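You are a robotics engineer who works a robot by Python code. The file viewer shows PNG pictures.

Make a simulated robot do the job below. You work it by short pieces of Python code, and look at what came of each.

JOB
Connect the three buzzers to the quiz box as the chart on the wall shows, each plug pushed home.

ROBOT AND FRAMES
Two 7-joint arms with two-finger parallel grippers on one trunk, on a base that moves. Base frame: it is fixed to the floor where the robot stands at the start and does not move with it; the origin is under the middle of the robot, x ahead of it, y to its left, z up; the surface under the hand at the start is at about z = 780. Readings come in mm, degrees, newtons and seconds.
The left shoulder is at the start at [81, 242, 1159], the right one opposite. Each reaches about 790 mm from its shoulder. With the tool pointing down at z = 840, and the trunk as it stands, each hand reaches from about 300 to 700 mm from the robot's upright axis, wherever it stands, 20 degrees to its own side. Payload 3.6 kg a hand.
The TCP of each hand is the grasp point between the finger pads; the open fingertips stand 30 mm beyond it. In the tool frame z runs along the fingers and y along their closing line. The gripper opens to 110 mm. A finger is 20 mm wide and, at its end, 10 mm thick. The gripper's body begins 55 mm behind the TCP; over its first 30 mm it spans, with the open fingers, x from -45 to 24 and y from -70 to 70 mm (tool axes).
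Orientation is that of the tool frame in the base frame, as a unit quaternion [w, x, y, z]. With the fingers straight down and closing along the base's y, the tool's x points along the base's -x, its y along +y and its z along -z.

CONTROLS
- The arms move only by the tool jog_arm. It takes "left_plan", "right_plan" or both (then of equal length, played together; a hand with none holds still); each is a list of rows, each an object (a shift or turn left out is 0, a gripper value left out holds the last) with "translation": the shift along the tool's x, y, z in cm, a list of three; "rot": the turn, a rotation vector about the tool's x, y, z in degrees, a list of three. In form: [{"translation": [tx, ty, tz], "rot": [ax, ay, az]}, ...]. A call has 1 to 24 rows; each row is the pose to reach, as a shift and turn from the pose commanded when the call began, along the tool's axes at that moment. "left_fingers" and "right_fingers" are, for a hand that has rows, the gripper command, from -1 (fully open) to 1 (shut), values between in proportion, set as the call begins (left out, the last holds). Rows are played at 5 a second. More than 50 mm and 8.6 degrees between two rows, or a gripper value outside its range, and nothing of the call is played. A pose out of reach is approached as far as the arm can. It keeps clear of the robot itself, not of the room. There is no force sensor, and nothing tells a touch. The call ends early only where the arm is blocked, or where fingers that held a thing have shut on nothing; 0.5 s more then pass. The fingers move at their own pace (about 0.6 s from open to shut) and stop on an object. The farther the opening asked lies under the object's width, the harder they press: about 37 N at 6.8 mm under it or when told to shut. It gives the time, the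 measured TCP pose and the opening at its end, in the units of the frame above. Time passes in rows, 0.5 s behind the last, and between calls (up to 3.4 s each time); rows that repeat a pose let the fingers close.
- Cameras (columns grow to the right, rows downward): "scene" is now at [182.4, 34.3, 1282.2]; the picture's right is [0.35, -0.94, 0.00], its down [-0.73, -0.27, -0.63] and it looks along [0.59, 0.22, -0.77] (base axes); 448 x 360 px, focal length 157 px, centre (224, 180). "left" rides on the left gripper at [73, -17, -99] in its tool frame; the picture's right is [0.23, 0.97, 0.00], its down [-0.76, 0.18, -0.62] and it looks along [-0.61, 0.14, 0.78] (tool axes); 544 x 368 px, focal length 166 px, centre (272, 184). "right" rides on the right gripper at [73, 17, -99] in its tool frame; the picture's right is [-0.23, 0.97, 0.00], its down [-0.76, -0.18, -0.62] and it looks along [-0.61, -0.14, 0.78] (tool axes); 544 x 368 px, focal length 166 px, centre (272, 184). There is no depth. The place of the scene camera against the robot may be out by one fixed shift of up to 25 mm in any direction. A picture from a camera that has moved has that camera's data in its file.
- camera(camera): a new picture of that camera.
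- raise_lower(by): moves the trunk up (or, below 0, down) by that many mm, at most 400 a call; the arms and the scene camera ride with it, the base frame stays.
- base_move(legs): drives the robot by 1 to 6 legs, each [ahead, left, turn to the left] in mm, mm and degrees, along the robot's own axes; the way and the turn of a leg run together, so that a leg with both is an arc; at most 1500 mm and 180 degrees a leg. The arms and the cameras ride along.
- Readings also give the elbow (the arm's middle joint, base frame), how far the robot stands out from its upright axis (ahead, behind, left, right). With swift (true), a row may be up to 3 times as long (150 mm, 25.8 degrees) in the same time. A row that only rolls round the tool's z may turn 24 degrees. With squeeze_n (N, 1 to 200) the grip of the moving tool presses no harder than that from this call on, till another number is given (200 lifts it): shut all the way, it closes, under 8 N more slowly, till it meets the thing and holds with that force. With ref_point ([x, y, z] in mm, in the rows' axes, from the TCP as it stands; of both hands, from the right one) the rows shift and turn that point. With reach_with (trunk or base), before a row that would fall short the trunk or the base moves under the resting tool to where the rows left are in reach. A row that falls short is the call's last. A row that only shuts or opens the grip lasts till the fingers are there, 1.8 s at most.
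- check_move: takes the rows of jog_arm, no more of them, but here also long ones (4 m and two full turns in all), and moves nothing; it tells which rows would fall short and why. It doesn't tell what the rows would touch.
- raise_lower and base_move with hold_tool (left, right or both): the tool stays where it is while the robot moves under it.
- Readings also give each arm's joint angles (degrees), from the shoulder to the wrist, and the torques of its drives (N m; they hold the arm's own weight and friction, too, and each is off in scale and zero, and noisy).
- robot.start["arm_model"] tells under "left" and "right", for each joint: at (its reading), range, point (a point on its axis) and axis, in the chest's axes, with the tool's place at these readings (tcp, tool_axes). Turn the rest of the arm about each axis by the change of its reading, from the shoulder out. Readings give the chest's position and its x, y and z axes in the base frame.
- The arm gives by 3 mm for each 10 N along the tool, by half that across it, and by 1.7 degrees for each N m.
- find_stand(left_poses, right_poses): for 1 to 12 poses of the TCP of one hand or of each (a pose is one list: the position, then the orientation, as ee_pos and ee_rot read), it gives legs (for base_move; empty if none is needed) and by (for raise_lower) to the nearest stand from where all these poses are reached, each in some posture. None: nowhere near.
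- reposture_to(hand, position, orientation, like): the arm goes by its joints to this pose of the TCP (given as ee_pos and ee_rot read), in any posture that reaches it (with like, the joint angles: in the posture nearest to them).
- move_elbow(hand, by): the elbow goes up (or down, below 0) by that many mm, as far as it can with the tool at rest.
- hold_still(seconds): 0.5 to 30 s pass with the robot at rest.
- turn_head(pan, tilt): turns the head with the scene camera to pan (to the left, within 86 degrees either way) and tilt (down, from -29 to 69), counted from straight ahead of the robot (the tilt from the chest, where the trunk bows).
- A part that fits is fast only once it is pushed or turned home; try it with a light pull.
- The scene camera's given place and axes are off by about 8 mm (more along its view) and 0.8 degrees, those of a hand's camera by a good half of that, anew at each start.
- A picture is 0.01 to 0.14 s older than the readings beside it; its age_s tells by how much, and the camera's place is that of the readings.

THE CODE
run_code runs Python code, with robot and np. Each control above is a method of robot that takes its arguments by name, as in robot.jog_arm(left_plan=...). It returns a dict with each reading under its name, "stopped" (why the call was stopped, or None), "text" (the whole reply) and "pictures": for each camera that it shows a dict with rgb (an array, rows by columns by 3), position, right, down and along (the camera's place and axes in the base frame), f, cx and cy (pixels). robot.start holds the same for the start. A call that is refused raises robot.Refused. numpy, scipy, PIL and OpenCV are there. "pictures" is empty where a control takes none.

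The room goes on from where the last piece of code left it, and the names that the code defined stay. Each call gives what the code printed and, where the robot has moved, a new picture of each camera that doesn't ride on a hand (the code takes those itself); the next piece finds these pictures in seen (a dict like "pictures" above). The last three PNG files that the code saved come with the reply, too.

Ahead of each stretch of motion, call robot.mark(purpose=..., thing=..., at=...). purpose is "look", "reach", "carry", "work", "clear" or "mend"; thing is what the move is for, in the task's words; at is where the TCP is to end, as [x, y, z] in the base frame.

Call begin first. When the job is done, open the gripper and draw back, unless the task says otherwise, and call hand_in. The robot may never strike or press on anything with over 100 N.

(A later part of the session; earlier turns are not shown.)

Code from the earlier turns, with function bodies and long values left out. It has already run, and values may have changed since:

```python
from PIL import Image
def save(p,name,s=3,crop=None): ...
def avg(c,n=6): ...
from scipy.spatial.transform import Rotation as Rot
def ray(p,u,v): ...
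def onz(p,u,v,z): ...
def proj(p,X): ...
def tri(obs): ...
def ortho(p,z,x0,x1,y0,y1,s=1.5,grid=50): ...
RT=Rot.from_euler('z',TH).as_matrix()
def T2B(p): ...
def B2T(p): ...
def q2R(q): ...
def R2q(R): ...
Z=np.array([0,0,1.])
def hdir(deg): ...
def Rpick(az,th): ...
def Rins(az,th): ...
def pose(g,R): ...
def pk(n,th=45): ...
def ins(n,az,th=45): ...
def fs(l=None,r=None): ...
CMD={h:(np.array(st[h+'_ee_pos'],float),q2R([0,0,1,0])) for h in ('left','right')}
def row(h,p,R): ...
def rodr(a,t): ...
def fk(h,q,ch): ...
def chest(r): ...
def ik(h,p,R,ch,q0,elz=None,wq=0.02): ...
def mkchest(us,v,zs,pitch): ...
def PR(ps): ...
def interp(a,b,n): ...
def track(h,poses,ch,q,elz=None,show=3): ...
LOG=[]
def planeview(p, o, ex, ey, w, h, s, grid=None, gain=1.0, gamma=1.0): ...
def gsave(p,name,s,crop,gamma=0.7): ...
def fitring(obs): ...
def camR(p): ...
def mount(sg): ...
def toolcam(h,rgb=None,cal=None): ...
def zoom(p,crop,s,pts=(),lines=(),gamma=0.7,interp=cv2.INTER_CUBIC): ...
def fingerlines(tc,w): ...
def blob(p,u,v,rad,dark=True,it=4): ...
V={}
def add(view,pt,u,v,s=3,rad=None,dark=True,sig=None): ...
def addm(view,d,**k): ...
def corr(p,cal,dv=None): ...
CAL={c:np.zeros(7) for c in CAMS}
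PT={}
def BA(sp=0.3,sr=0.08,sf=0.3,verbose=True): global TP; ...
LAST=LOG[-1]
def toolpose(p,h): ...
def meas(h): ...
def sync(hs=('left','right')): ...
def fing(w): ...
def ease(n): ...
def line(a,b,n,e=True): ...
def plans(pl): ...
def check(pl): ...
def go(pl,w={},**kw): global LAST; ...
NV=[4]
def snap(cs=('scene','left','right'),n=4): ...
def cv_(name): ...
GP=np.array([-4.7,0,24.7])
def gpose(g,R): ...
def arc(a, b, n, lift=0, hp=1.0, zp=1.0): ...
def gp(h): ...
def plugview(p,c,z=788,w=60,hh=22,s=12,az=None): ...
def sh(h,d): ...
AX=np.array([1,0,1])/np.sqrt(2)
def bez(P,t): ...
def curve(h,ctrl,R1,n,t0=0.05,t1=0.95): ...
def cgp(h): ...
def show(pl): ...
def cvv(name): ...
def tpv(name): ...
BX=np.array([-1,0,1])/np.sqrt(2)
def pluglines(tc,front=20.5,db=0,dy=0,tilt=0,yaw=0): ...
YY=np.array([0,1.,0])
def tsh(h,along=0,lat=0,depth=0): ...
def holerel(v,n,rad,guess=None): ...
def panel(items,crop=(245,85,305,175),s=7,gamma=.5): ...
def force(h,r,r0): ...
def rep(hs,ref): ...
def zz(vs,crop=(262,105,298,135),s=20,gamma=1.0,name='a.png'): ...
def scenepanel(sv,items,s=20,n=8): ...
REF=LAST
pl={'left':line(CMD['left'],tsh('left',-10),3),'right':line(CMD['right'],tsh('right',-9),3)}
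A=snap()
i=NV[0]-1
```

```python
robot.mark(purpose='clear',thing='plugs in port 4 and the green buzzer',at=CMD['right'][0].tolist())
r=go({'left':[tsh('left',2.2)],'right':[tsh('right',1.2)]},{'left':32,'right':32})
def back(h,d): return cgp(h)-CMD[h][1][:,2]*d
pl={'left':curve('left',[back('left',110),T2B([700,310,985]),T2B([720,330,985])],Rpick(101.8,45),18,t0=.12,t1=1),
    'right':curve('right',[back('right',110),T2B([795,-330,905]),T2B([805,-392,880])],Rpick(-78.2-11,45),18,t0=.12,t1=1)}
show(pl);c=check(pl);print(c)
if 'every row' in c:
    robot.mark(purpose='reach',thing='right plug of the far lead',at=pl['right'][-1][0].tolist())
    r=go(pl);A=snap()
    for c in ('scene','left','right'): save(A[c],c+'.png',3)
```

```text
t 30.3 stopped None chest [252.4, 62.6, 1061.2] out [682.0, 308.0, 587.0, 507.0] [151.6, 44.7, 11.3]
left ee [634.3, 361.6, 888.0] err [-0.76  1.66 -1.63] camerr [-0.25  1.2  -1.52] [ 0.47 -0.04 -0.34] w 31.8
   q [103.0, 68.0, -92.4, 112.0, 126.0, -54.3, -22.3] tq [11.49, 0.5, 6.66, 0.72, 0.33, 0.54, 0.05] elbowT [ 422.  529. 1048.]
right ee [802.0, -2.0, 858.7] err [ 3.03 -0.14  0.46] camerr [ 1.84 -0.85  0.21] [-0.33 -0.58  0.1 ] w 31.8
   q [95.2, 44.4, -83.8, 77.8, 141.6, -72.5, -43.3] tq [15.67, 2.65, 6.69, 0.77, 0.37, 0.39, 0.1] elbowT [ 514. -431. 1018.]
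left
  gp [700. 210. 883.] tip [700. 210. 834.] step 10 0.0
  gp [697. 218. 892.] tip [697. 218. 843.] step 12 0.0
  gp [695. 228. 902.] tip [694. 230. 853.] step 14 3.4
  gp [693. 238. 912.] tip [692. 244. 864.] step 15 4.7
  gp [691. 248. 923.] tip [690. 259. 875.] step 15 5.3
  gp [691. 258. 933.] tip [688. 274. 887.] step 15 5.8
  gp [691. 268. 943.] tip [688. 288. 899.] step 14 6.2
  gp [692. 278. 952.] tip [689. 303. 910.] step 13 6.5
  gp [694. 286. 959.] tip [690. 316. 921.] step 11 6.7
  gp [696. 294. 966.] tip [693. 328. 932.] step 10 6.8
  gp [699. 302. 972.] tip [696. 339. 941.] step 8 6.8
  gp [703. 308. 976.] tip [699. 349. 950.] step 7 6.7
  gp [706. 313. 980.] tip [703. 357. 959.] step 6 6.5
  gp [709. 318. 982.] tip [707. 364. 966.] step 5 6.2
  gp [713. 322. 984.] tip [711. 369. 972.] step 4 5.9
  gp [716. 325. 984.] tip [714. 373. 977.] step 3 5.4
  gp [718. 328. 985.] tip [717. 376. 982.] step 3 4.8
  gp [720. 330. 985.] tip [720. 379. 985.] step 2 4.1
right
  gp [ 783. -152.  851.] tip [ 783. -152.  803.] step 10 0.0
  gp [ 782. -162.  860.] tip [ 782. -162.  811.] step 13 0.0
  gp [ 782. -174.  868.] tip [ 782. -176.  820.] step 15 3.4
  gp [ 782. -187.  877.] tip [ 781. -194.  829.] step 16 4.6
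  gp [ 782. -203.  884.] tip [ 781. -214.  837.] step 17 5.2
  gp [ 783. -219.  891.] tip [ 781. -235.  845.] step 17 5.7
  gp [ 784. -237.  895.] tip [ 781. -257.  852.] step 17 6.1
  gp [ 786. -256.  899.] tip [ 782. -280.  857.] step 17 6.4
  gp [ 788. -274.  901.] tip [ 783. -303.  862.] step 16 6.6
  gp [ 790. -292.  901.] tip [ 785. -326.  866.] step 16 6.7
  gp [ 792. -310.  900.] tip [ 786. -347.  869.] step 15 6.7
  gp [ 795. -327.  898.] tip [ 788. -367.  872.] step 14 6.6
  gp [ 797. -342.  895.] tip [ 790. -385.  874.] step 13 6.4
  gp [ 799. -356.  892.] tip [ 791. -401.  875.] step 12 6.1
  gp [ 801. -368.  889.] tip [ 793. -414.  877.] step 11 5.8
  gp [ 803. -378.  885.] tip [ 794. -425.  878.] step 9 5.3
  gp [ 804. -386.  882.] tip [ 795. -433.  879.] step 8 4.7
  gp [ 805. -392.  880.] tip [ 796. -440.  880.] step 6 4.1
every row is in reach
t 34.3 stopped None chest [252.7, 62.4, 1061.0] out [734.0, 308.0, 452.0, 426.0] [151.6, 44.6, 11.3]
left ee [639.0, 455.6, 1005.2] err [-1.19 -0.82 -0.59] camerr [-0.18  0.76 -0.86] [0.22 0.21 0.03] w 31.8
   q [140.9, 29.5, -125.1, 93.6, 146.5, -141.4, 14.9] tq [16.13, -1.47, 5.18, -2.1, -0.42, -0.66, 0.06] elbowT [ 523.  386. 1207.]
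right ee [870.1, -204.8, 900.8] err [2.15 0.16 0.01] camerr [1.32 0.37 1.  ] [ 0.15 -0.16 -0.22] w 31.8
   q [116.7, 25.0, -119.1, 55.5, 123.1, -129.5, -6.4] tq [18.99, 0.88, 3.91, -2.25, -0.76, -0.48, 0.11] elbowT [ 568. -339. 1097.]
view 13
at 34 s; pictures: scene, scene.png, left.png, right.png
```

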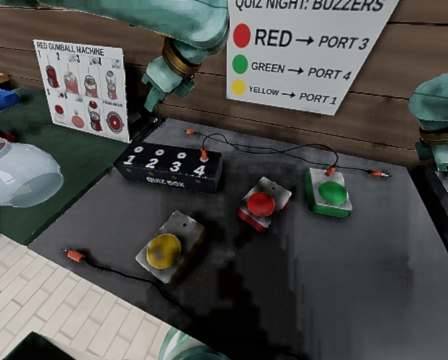

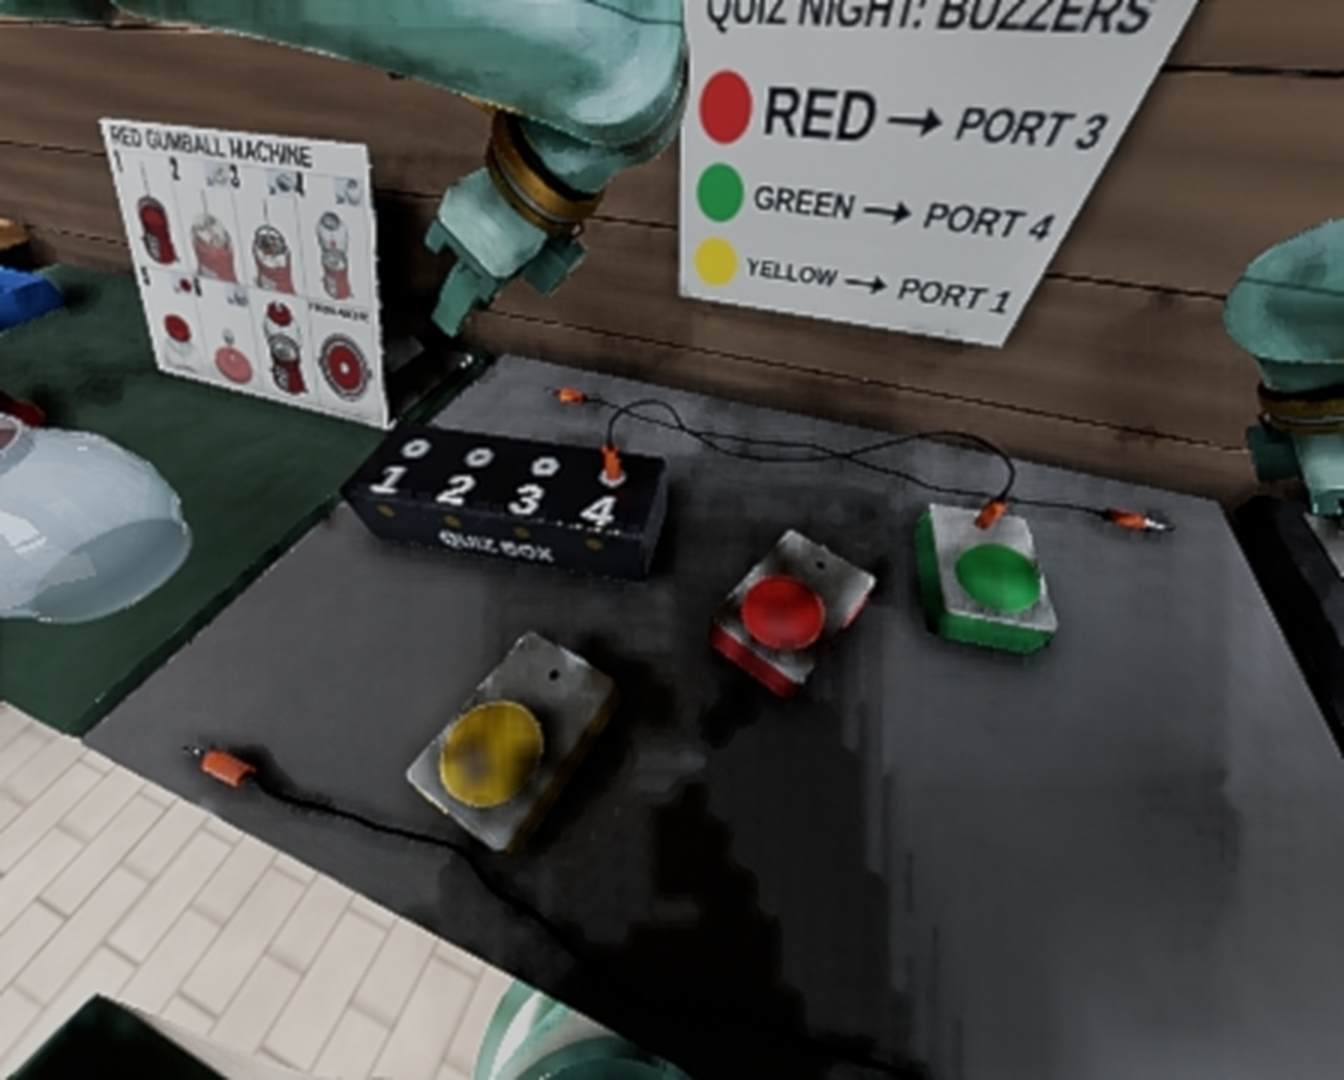

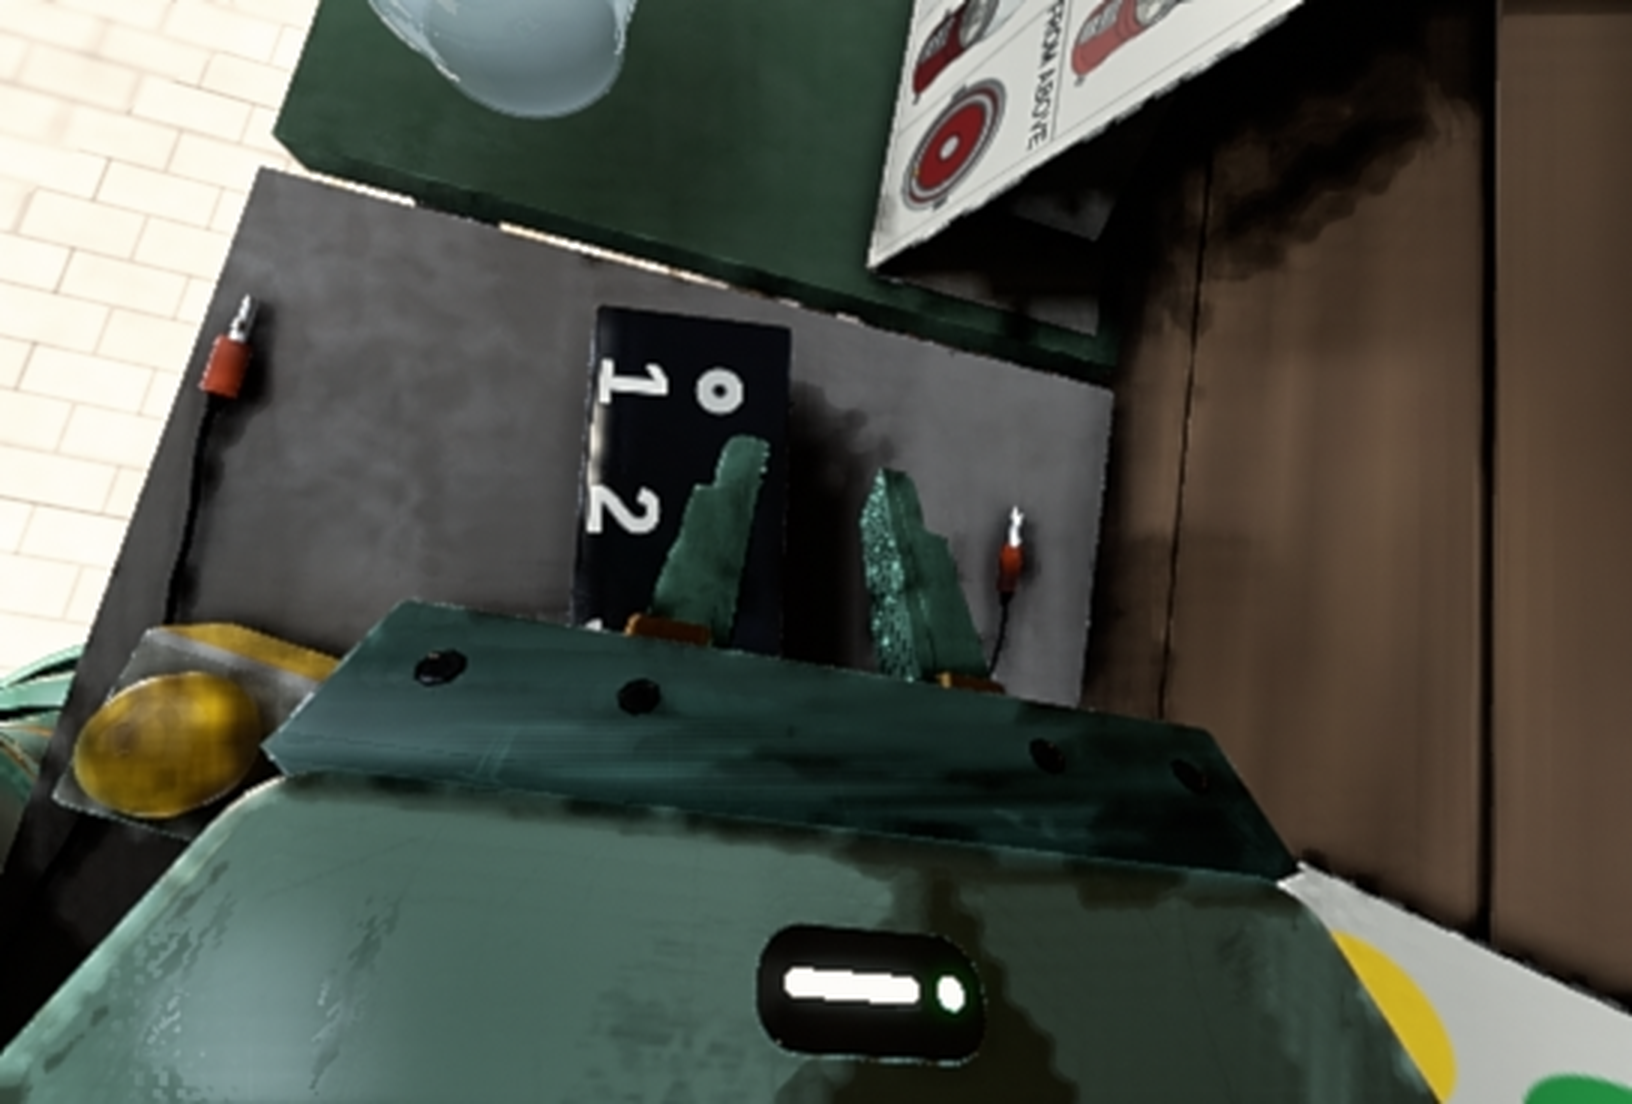

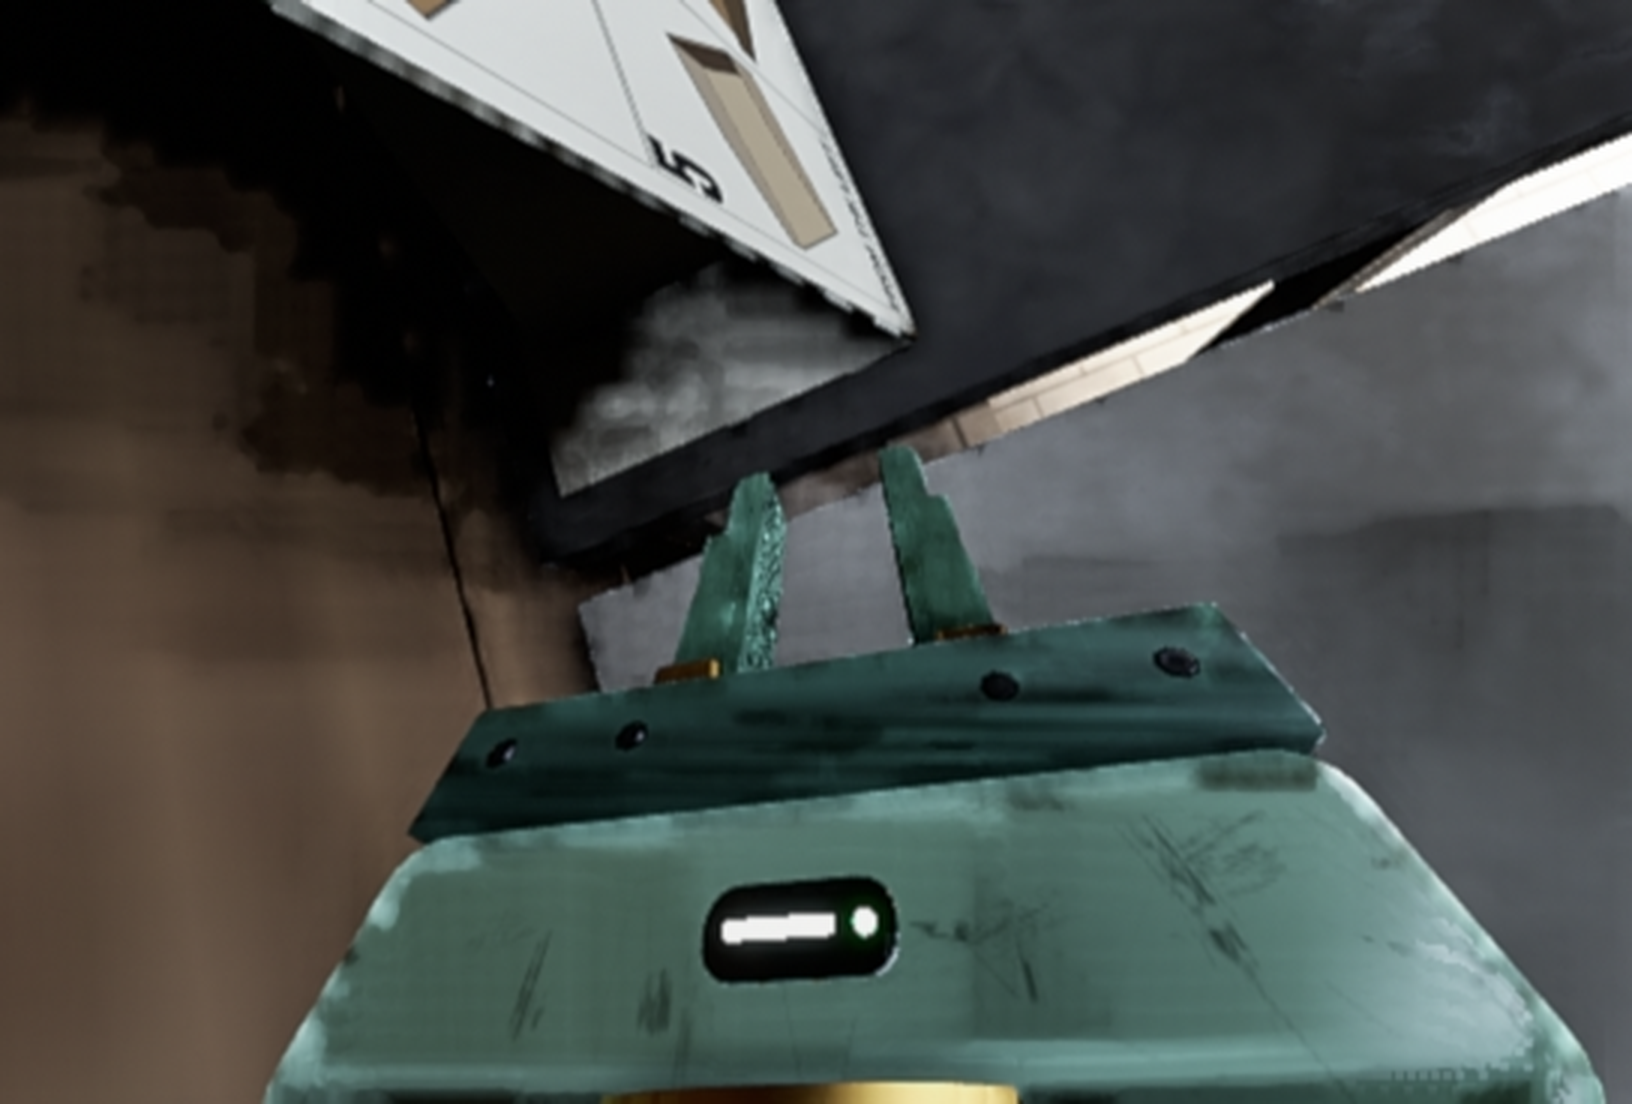

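```python
robot.mark(purpose='reach',thing='right plug of the far lead',at=gpose(T2B([887.5,-305,788.5]),Rpick(-78.2,45))[0].tolist())
def sync2(r,hs=('left','right')):
    for h in hs:
        p,R=meas(h);R2=q2R(r[h+'_ee_rot'])
        CMD[h]=((p+np.array(r[h+'_ee_pos']))/2,Rot.from_matrix([R,R2]).mean().as_matrix());print(h,'gp',B2T(cgp(h)),'diff',p-r[h+'_ee_pos'])
r=robot.base_move(legs=[[0,0,11]]);LOG.append(r);LAST=r;print(r['text'],r['stopped'])
sync2(r);A=snap()
save(A['right'],'right.png',3)
Image.fromarray(plugview(cv_('R%d'%(NV[0]-1)),T2B([887,-315,788]))).save('a.png')
```

```text
time: 35.7
left_ee_pos: [550.3, 544.6, 1005.5]
left_ee_rot: [-0.319, 0.511, 0.77, 0.212]
left_width: 31.8
left_joint angles: [140.9, 29.6, -125.0, 93.7, 146.5, -141.4, 14.9]
left_joint torques: [16.05, -1.97, 4.92, -2.23, -0.43, -0.67, 0.04]
left_elbow: [343.0, 529.1, 1205.1]
right_ee_pos: [904.3, -62.2, 900.4]
right_ee_rot: [0.241, 0.714, -0.584, 0.302]
right_width: 31.8
right_joint angles: [116.6, 24.8, -119.2, 55.5, 122.9, -129.5, -6.3]
right_joint torques: [18.47, 0.11, 3.95, -2.36, -0.69, -0.54, 0.12]
right_elbow: [668.3, -123.0, 1097.5]
trunk travel left (down, up): [-176.0, 587.0]
robot x, y, heading: [153.3, 42.5, 23.0]
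stands out: [734.0, 316.0, 452.0, 425.0]
chest position: [246.4, 82.2, 1062.6]
chest axes: [[0.8859, 0.3694, -0.2807], [-0.3849, 0.923, -0.0002], [0.259, 0.1082, 0.9598]]
head pan, tilt: [20.2, 50.8] None
left gp [647.12 433.9  984.57] diff [-0.11 -1.17 -0.32]
right gp [ 872.57 -259.71  881.15] diff [-0.27  0.69  2.91]
view 14
at 36 s; pictures: scene, right.png, a.png
```

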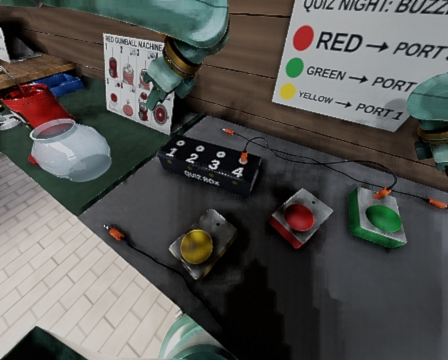

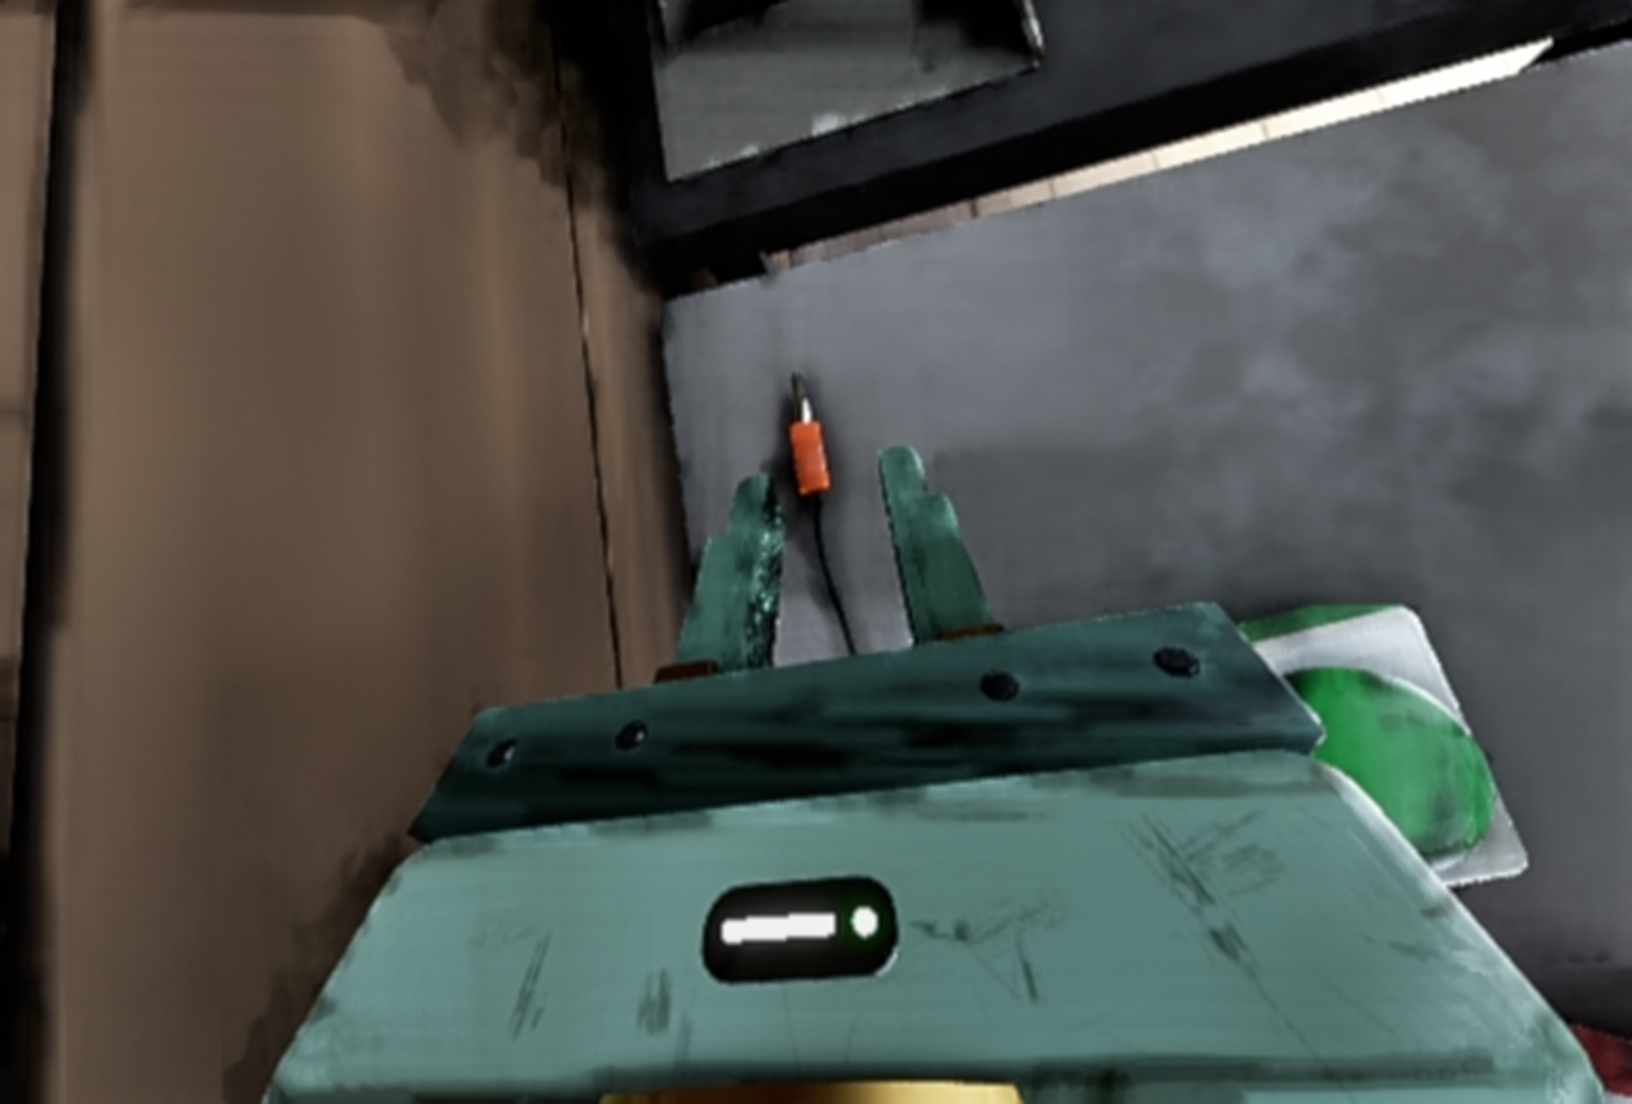

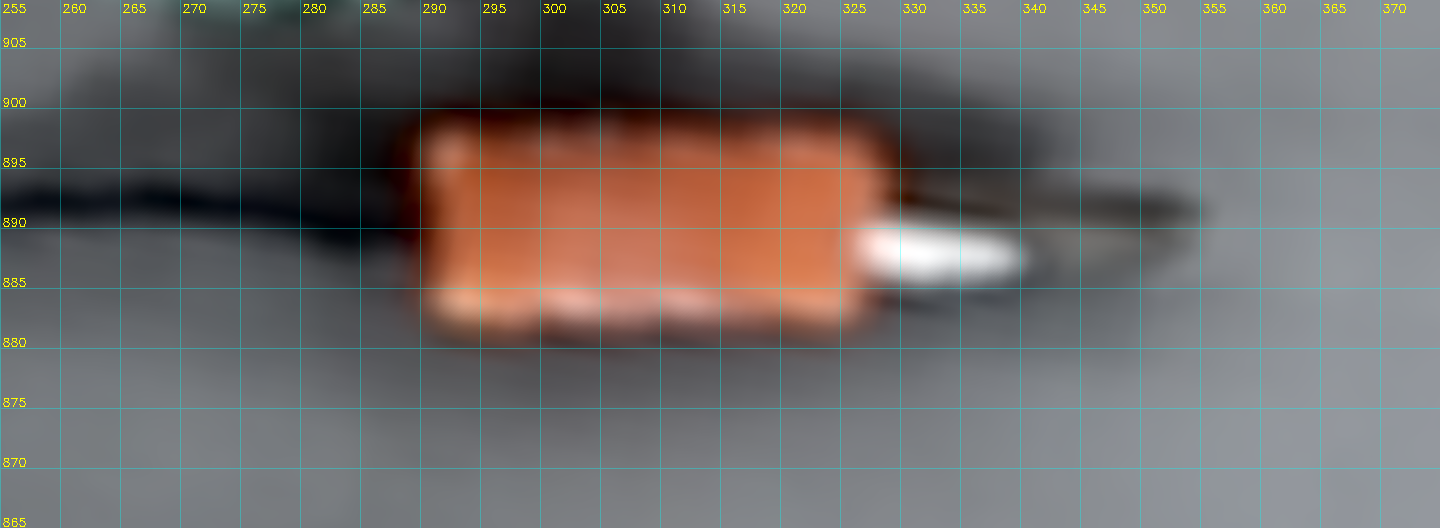

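```python
REF=LAST
tR=gpose(T2B([889,-305.5,788.1]),Rpick(-78.4,45))
pl={'right':arc(CMD['right'],tR,7,hp=.5,zp=1.2)}
c=check(pl);print(c)
def grasppanel(hs,w):
    i=NV[0]-1;ims=[]
    for h in hs:
        v=h[0].upper()+str(i);tc=corr(toolcam(h),CAL[h])
        ims+=[zoom(V[v][1],(240,110,310,200),6),zoom(V[v][1],(240,110,310,200),6,lines=pluglines(tc,db=1.2))];print(h,B2T(gp(h)))
    Image.fromarray(np.hstack(ims)).save('a.png')
if 'every row' in c:
    r=go(pl);print(force('right',r,REF));A=snap(('scene','right'));grasppanel(['right'],32)
```

```text
every row is in reach
t 37.4 stopped None chest [246.1, 81.9, 1062.8] out [748.0, 316.0, 452.0, 466.0] [153.3, 42.4, 23.0]
right ee [930.1, -103.2, 808.1] err [ 0.26  0.19 -0.79] camerr [-1.29 -0.27 -0.15] [-0.01  0.16 -0.28] w 31.7
   q [103.3, 23.9, -115.7, 41.0, 107.2, -114.0, -20.8] tq [17.18, 0.92, 2.9, -2.11, -0.54, -0.16, 0.04] elbowT [ 629. -249. 1027.]
[-1.69  1.64  3.76]
view 15
right [ 887.56 -305.49  787.94]
at 37 s; pictures: scene, a.png
```

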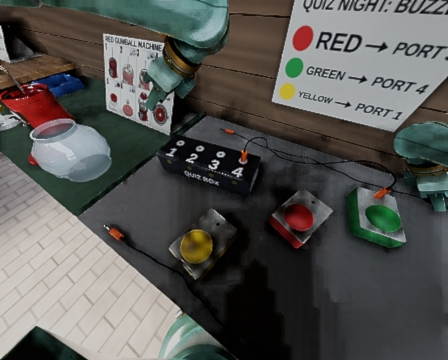

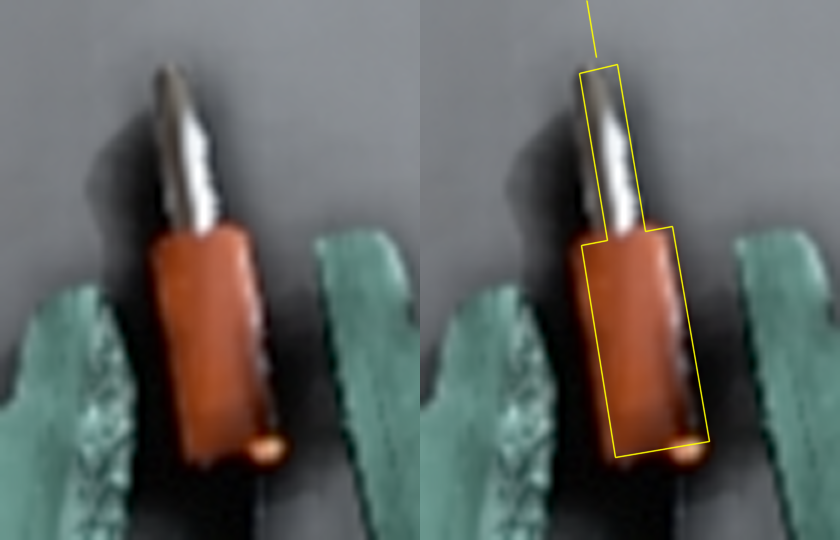

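```python
r=go({'right':[tsh('right',0,-0.9,-0.2)]*2},{'right':0});A=snap(('scene','right'));grasppanel(['right'],12)
eR=PT['rs']+Z*(48.5+9)-hdir(11.8+68)*1.4
pl={'right':curve('right',[T2B([884,-292,1010]),T2B([885,60,1020]),T2B([700,0,985]),eR],Rins(11.8+68,45),20,t0=.05,t1=.85)}
show(pl);print(check(pl))
q=track('right',pl['right'],chest(LAST),np.array(LAST['right_joint angles']),show=2)
```

```text
t 38.2 stopped None chest [246.3, 82.0, 1062.7] out [750.0, 316.0, 452.0, 465.0] [153.3, 42.5, 23.0]
right ee [931.1, -102.9, 807.9] err [ 0.38  0.31 -1.19] camerr [-1.17 -2.34  1.17] [-0.03  0.1  -0.34] w 11.6
   q [103.1, 23.5, -115.6, 39.9, 107.1, -113.9, -21.3] tq [17.92, 1.56, 2.64, -2.16, -0.74, -0.24, 0.08] elbowT [ 627. -245. 1029.]
view 16
right [ 888.16 -307.55  789.48]
right
  gp [ 889. -302.  813.] tip [ 889. -351.  813.] step 25 0.0
  gp [ 888. -294.  840.] tip [ 888. -343.  837.] step 29 4.1
  gp [ 887. -281.  868.] tip [ 886. -329.  861.] step 32 4.8
  gp [ 885. -260.  896.] tip [ 883. -307.  884.] step 34 5.3
  gp [ 881. -234.  921.] tip [ 879. -279.  905.] step 36 5.8
  gp [ 876. -203.  943.] tip [ 873. -246.  922.] step 37 6.2
  gp [ 868. -168.  961.] tip [ 864. -209.  935.] step 37 6.5
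  gp [ 857. -133.  974.] tip [ 853. -171.  944.] step 37 6.6
  gp [ 843. -100.  982.] tip [ 839. -134.  948.] step 35 6.7
  gp [826. -70. 986.] tip [ 822. -100.  948.] step 32 6.7
  gp [807. -45. 985.] tip [804. -71. 944.] step 30 6.6
  gp [787. -26. 981.] tip [784. -47. 937.] step 28 6.5
  gp [766. -13. 973.] tip [764. -29. 927.] step 26 6.2
  gp [747.  -5. 962.] tip [745. -16. 915.] step 25 5.8
  gp [728.  -1. 950.] tip [727.  -8. 902.] step 23 5.3
  gp [713.  -1. 936.] tip [713.  -4. 888.] step 22 4.8
  gp [701.  -2. 922.] tip [701.  -2. 873.] step 20 4.1
  gp [693.  -3. 908.] tip [693.  -3. 859.] step 16 0.0
  gp [688.  -5. 895.] tip [688.  -5. 846.] step 14 0.0
  gp [685.  -6. 883.] tip [685.  -6. 835.] step 12 0.0
every row is in reach
right [ 110.   27. -114.   48.  113. -120.  -17.] err 0.0 elb [ 628. -268. 1066.]
right [ 118.   29. -111.   52.  124. -124.  -13.] err 0.0 elb [ 623. -277. 1103.]
right [ 123.   29. -108.   55.  135. -126.   -6.] err 0.0 elb [ 617. -275. 1133.]
right [ 127.   29. -104.   61.  141. -121.    1.] err 0.0 elb [ 611. -279. 1152.]
right [ 128.   33.  -99.   74.  140. -108.    9.] err 0.0 elb [ 604. -300. 1154.]
right [125.  40. -95.  91. 133. -92.  15.] err 0.0 elb [ 595. -334. 1138.]
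right [120.  48. -92. 108. 120. -75.  21.] err 0.0 elb [ 581. -372. 1111.]
right [113.  56. -91. 121. 106. -61.  25.] err 0.0 elb [ 560. -406. 1080.]
right [107.  60. -91. 127.  94. -53.  28.] err 0.0 elb [ 546. -423. 1060.]
right [104.  61. -92. 129.  88. -50.  29.] err 0.0 elb [ 543. -426. 1048.]
at 38 s; pictures: scene, a.png
```

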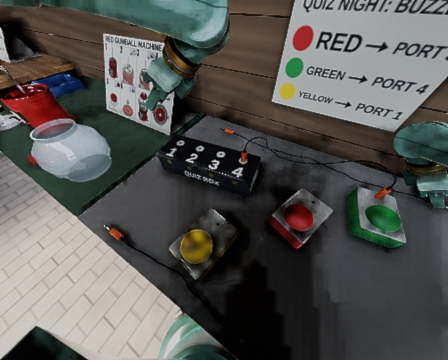

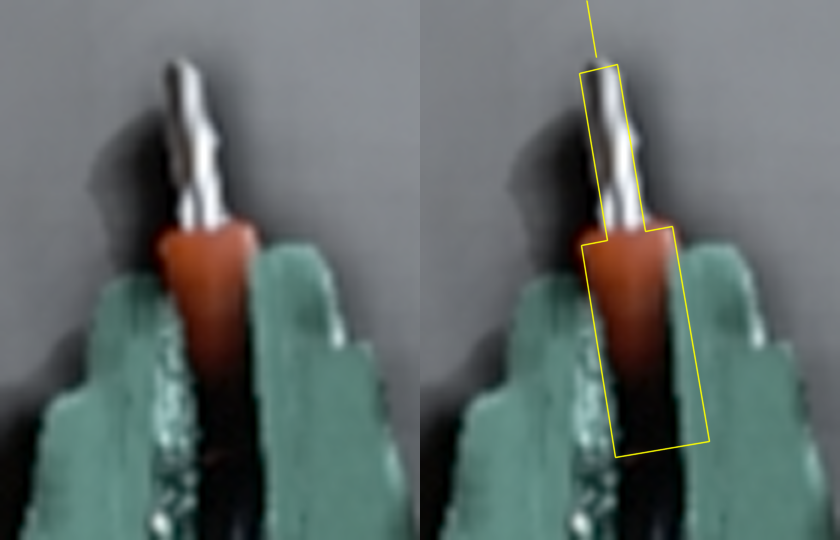

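```python
robot.mark(purpose='carry',thing='right plug of the far lead to the red buzzer',at=pl['right'][-1][0].tolist())
r=go(pl);A=snap();i=NV[0]-1
save(A['scene'],'scene.png',3);gsave(A['right'],'right.png',3,None)
v='R%d'%i;uv=holerel(v,'rs',7);panel([(v,uv)])
```

```text
t 42.6 stopped None chest [246.6, 81.9, 1062.4] out [617.0, 316.0, 452.0, 563.0] [153.3, 42.5, 23.0]
right ee [667.2, 116.0, 895.6] err [-1.32  1.95 -1.92] camerr [-1.54  0.16  0.31] [ 0.   -0.14 -0.37] w 11.6
   q [103.7, 61.1, -92.6, 129.5, 87.0, -50.4, 30.4] tq [10.95, 1.73, 6.2, 0.52, -0.28, 0.49, 0.11] elbowT [ 539. -423. 1048.]
view 17
R17 rs seen: along 57.8 lat -1.6 depth 2.9 | by pose: lat -1.2 depth 1.5 [266.94 113.78]
at 43 s; pictures: scene, scene.png, right.png, a.png
```

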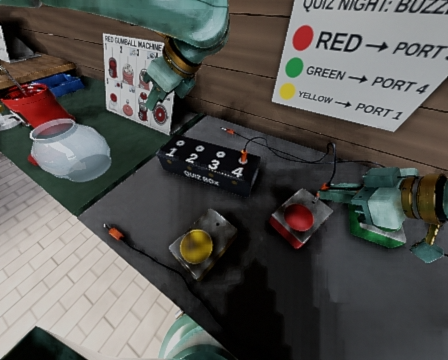

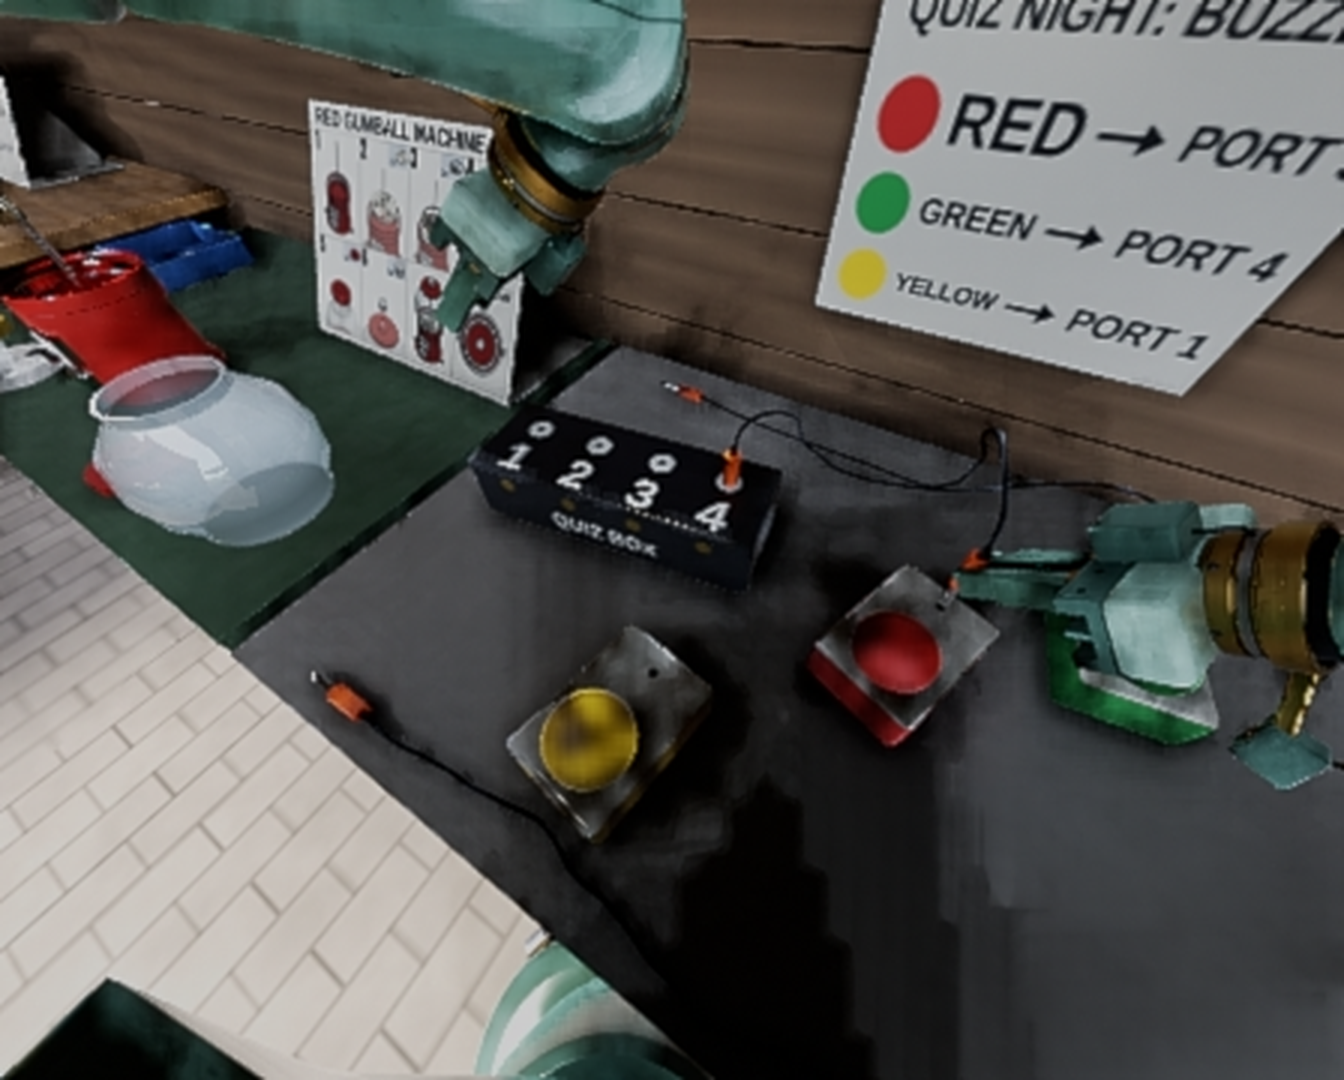

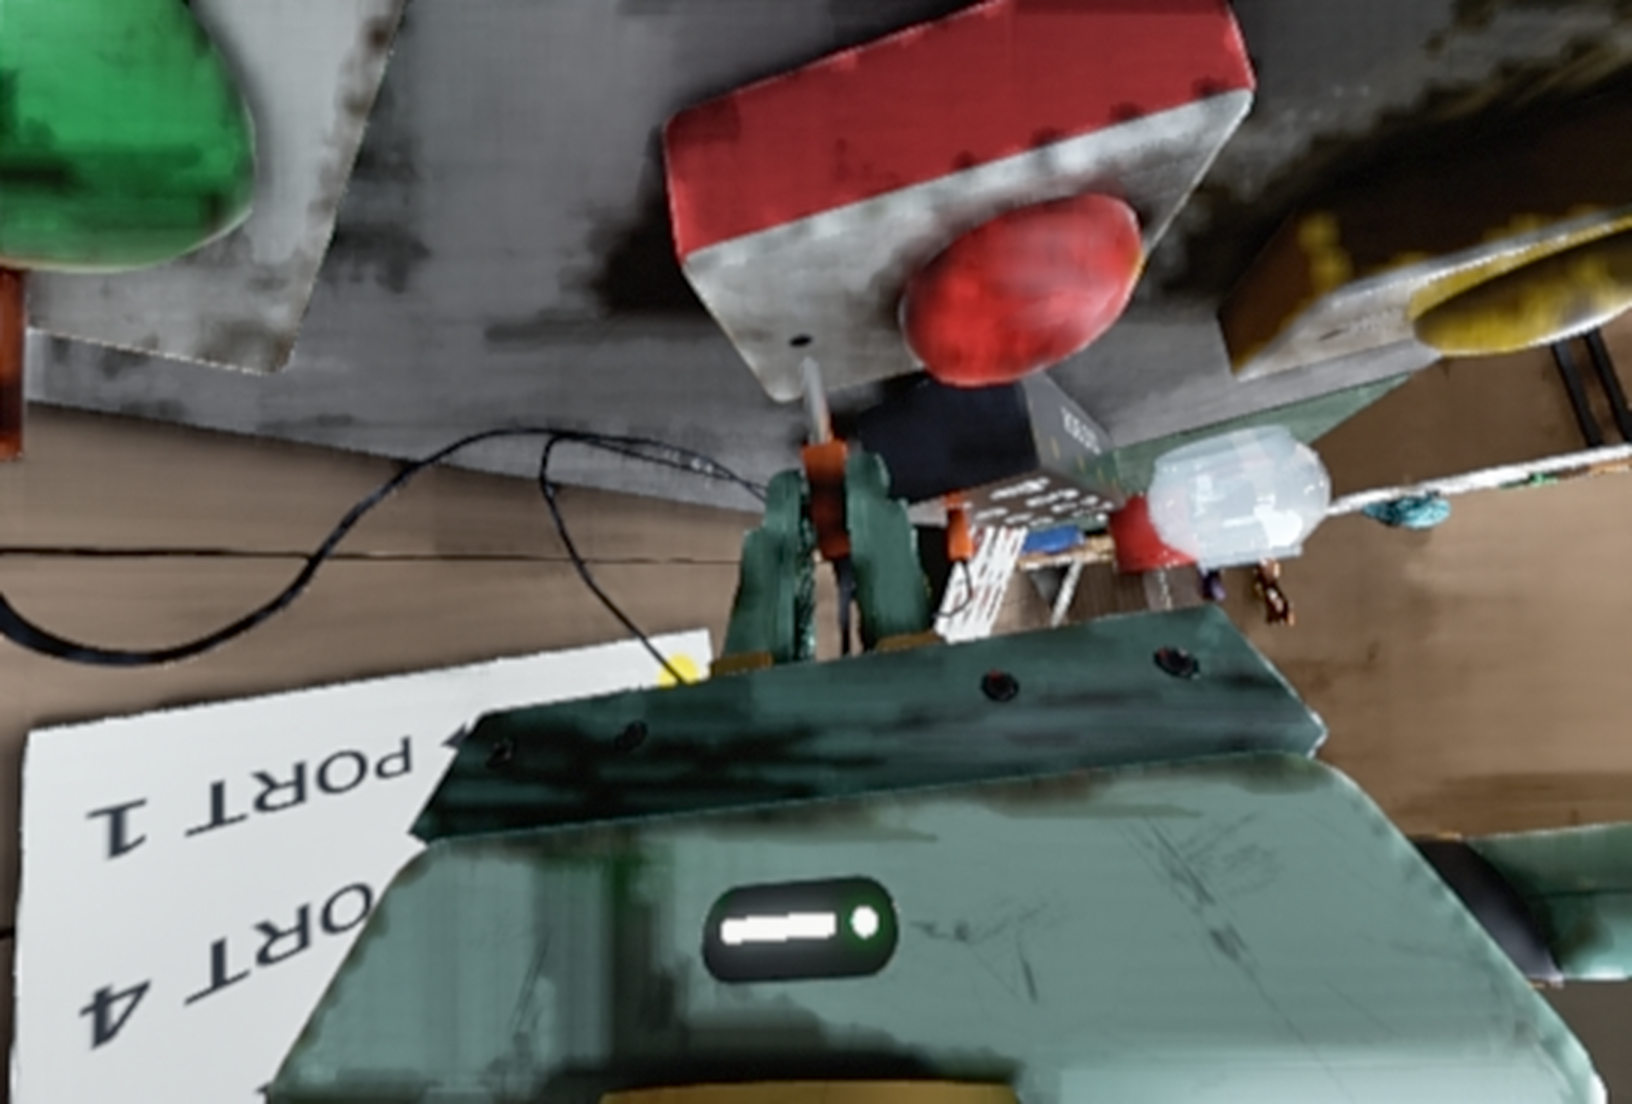

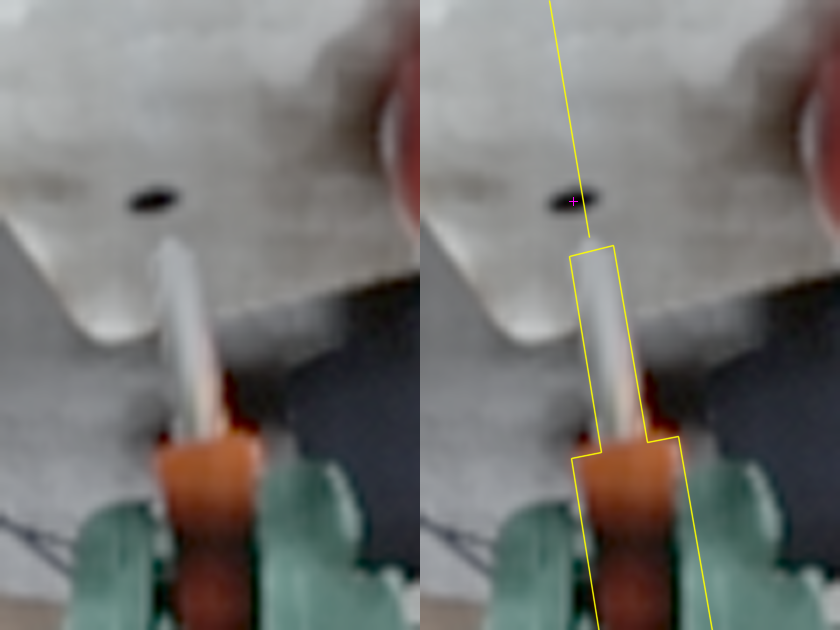

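```python
def toolplane(v,along,w=(-45,125),hh=(-55,55),s=8,gamma=.8):
    h=V[v][0];tc=corr(toolcam(h,V[v][1]['rgb']),CAL[h])
    tp,R=toolpose(V[v][1],h);n=R.T@-Z;ey=YY-n*(n@YY);ey/=np.linalg.norm(ey);eb=np.cross(n,ey)*np.sign(np.cross(n,ey)@BX)
    return planeview(tc,GP+AX*along,ey,eb,w,hh,s,10,gamma=gamma)
Image.fromarray(np.vstack([toolplane('R8',50.3,s=6),toolplane('R17',57.0,s=6)])).save('a.png')
scenepanel('S17',[('right','rs')])
```

```text
at 43 s; pictures: a.png, b.png
```

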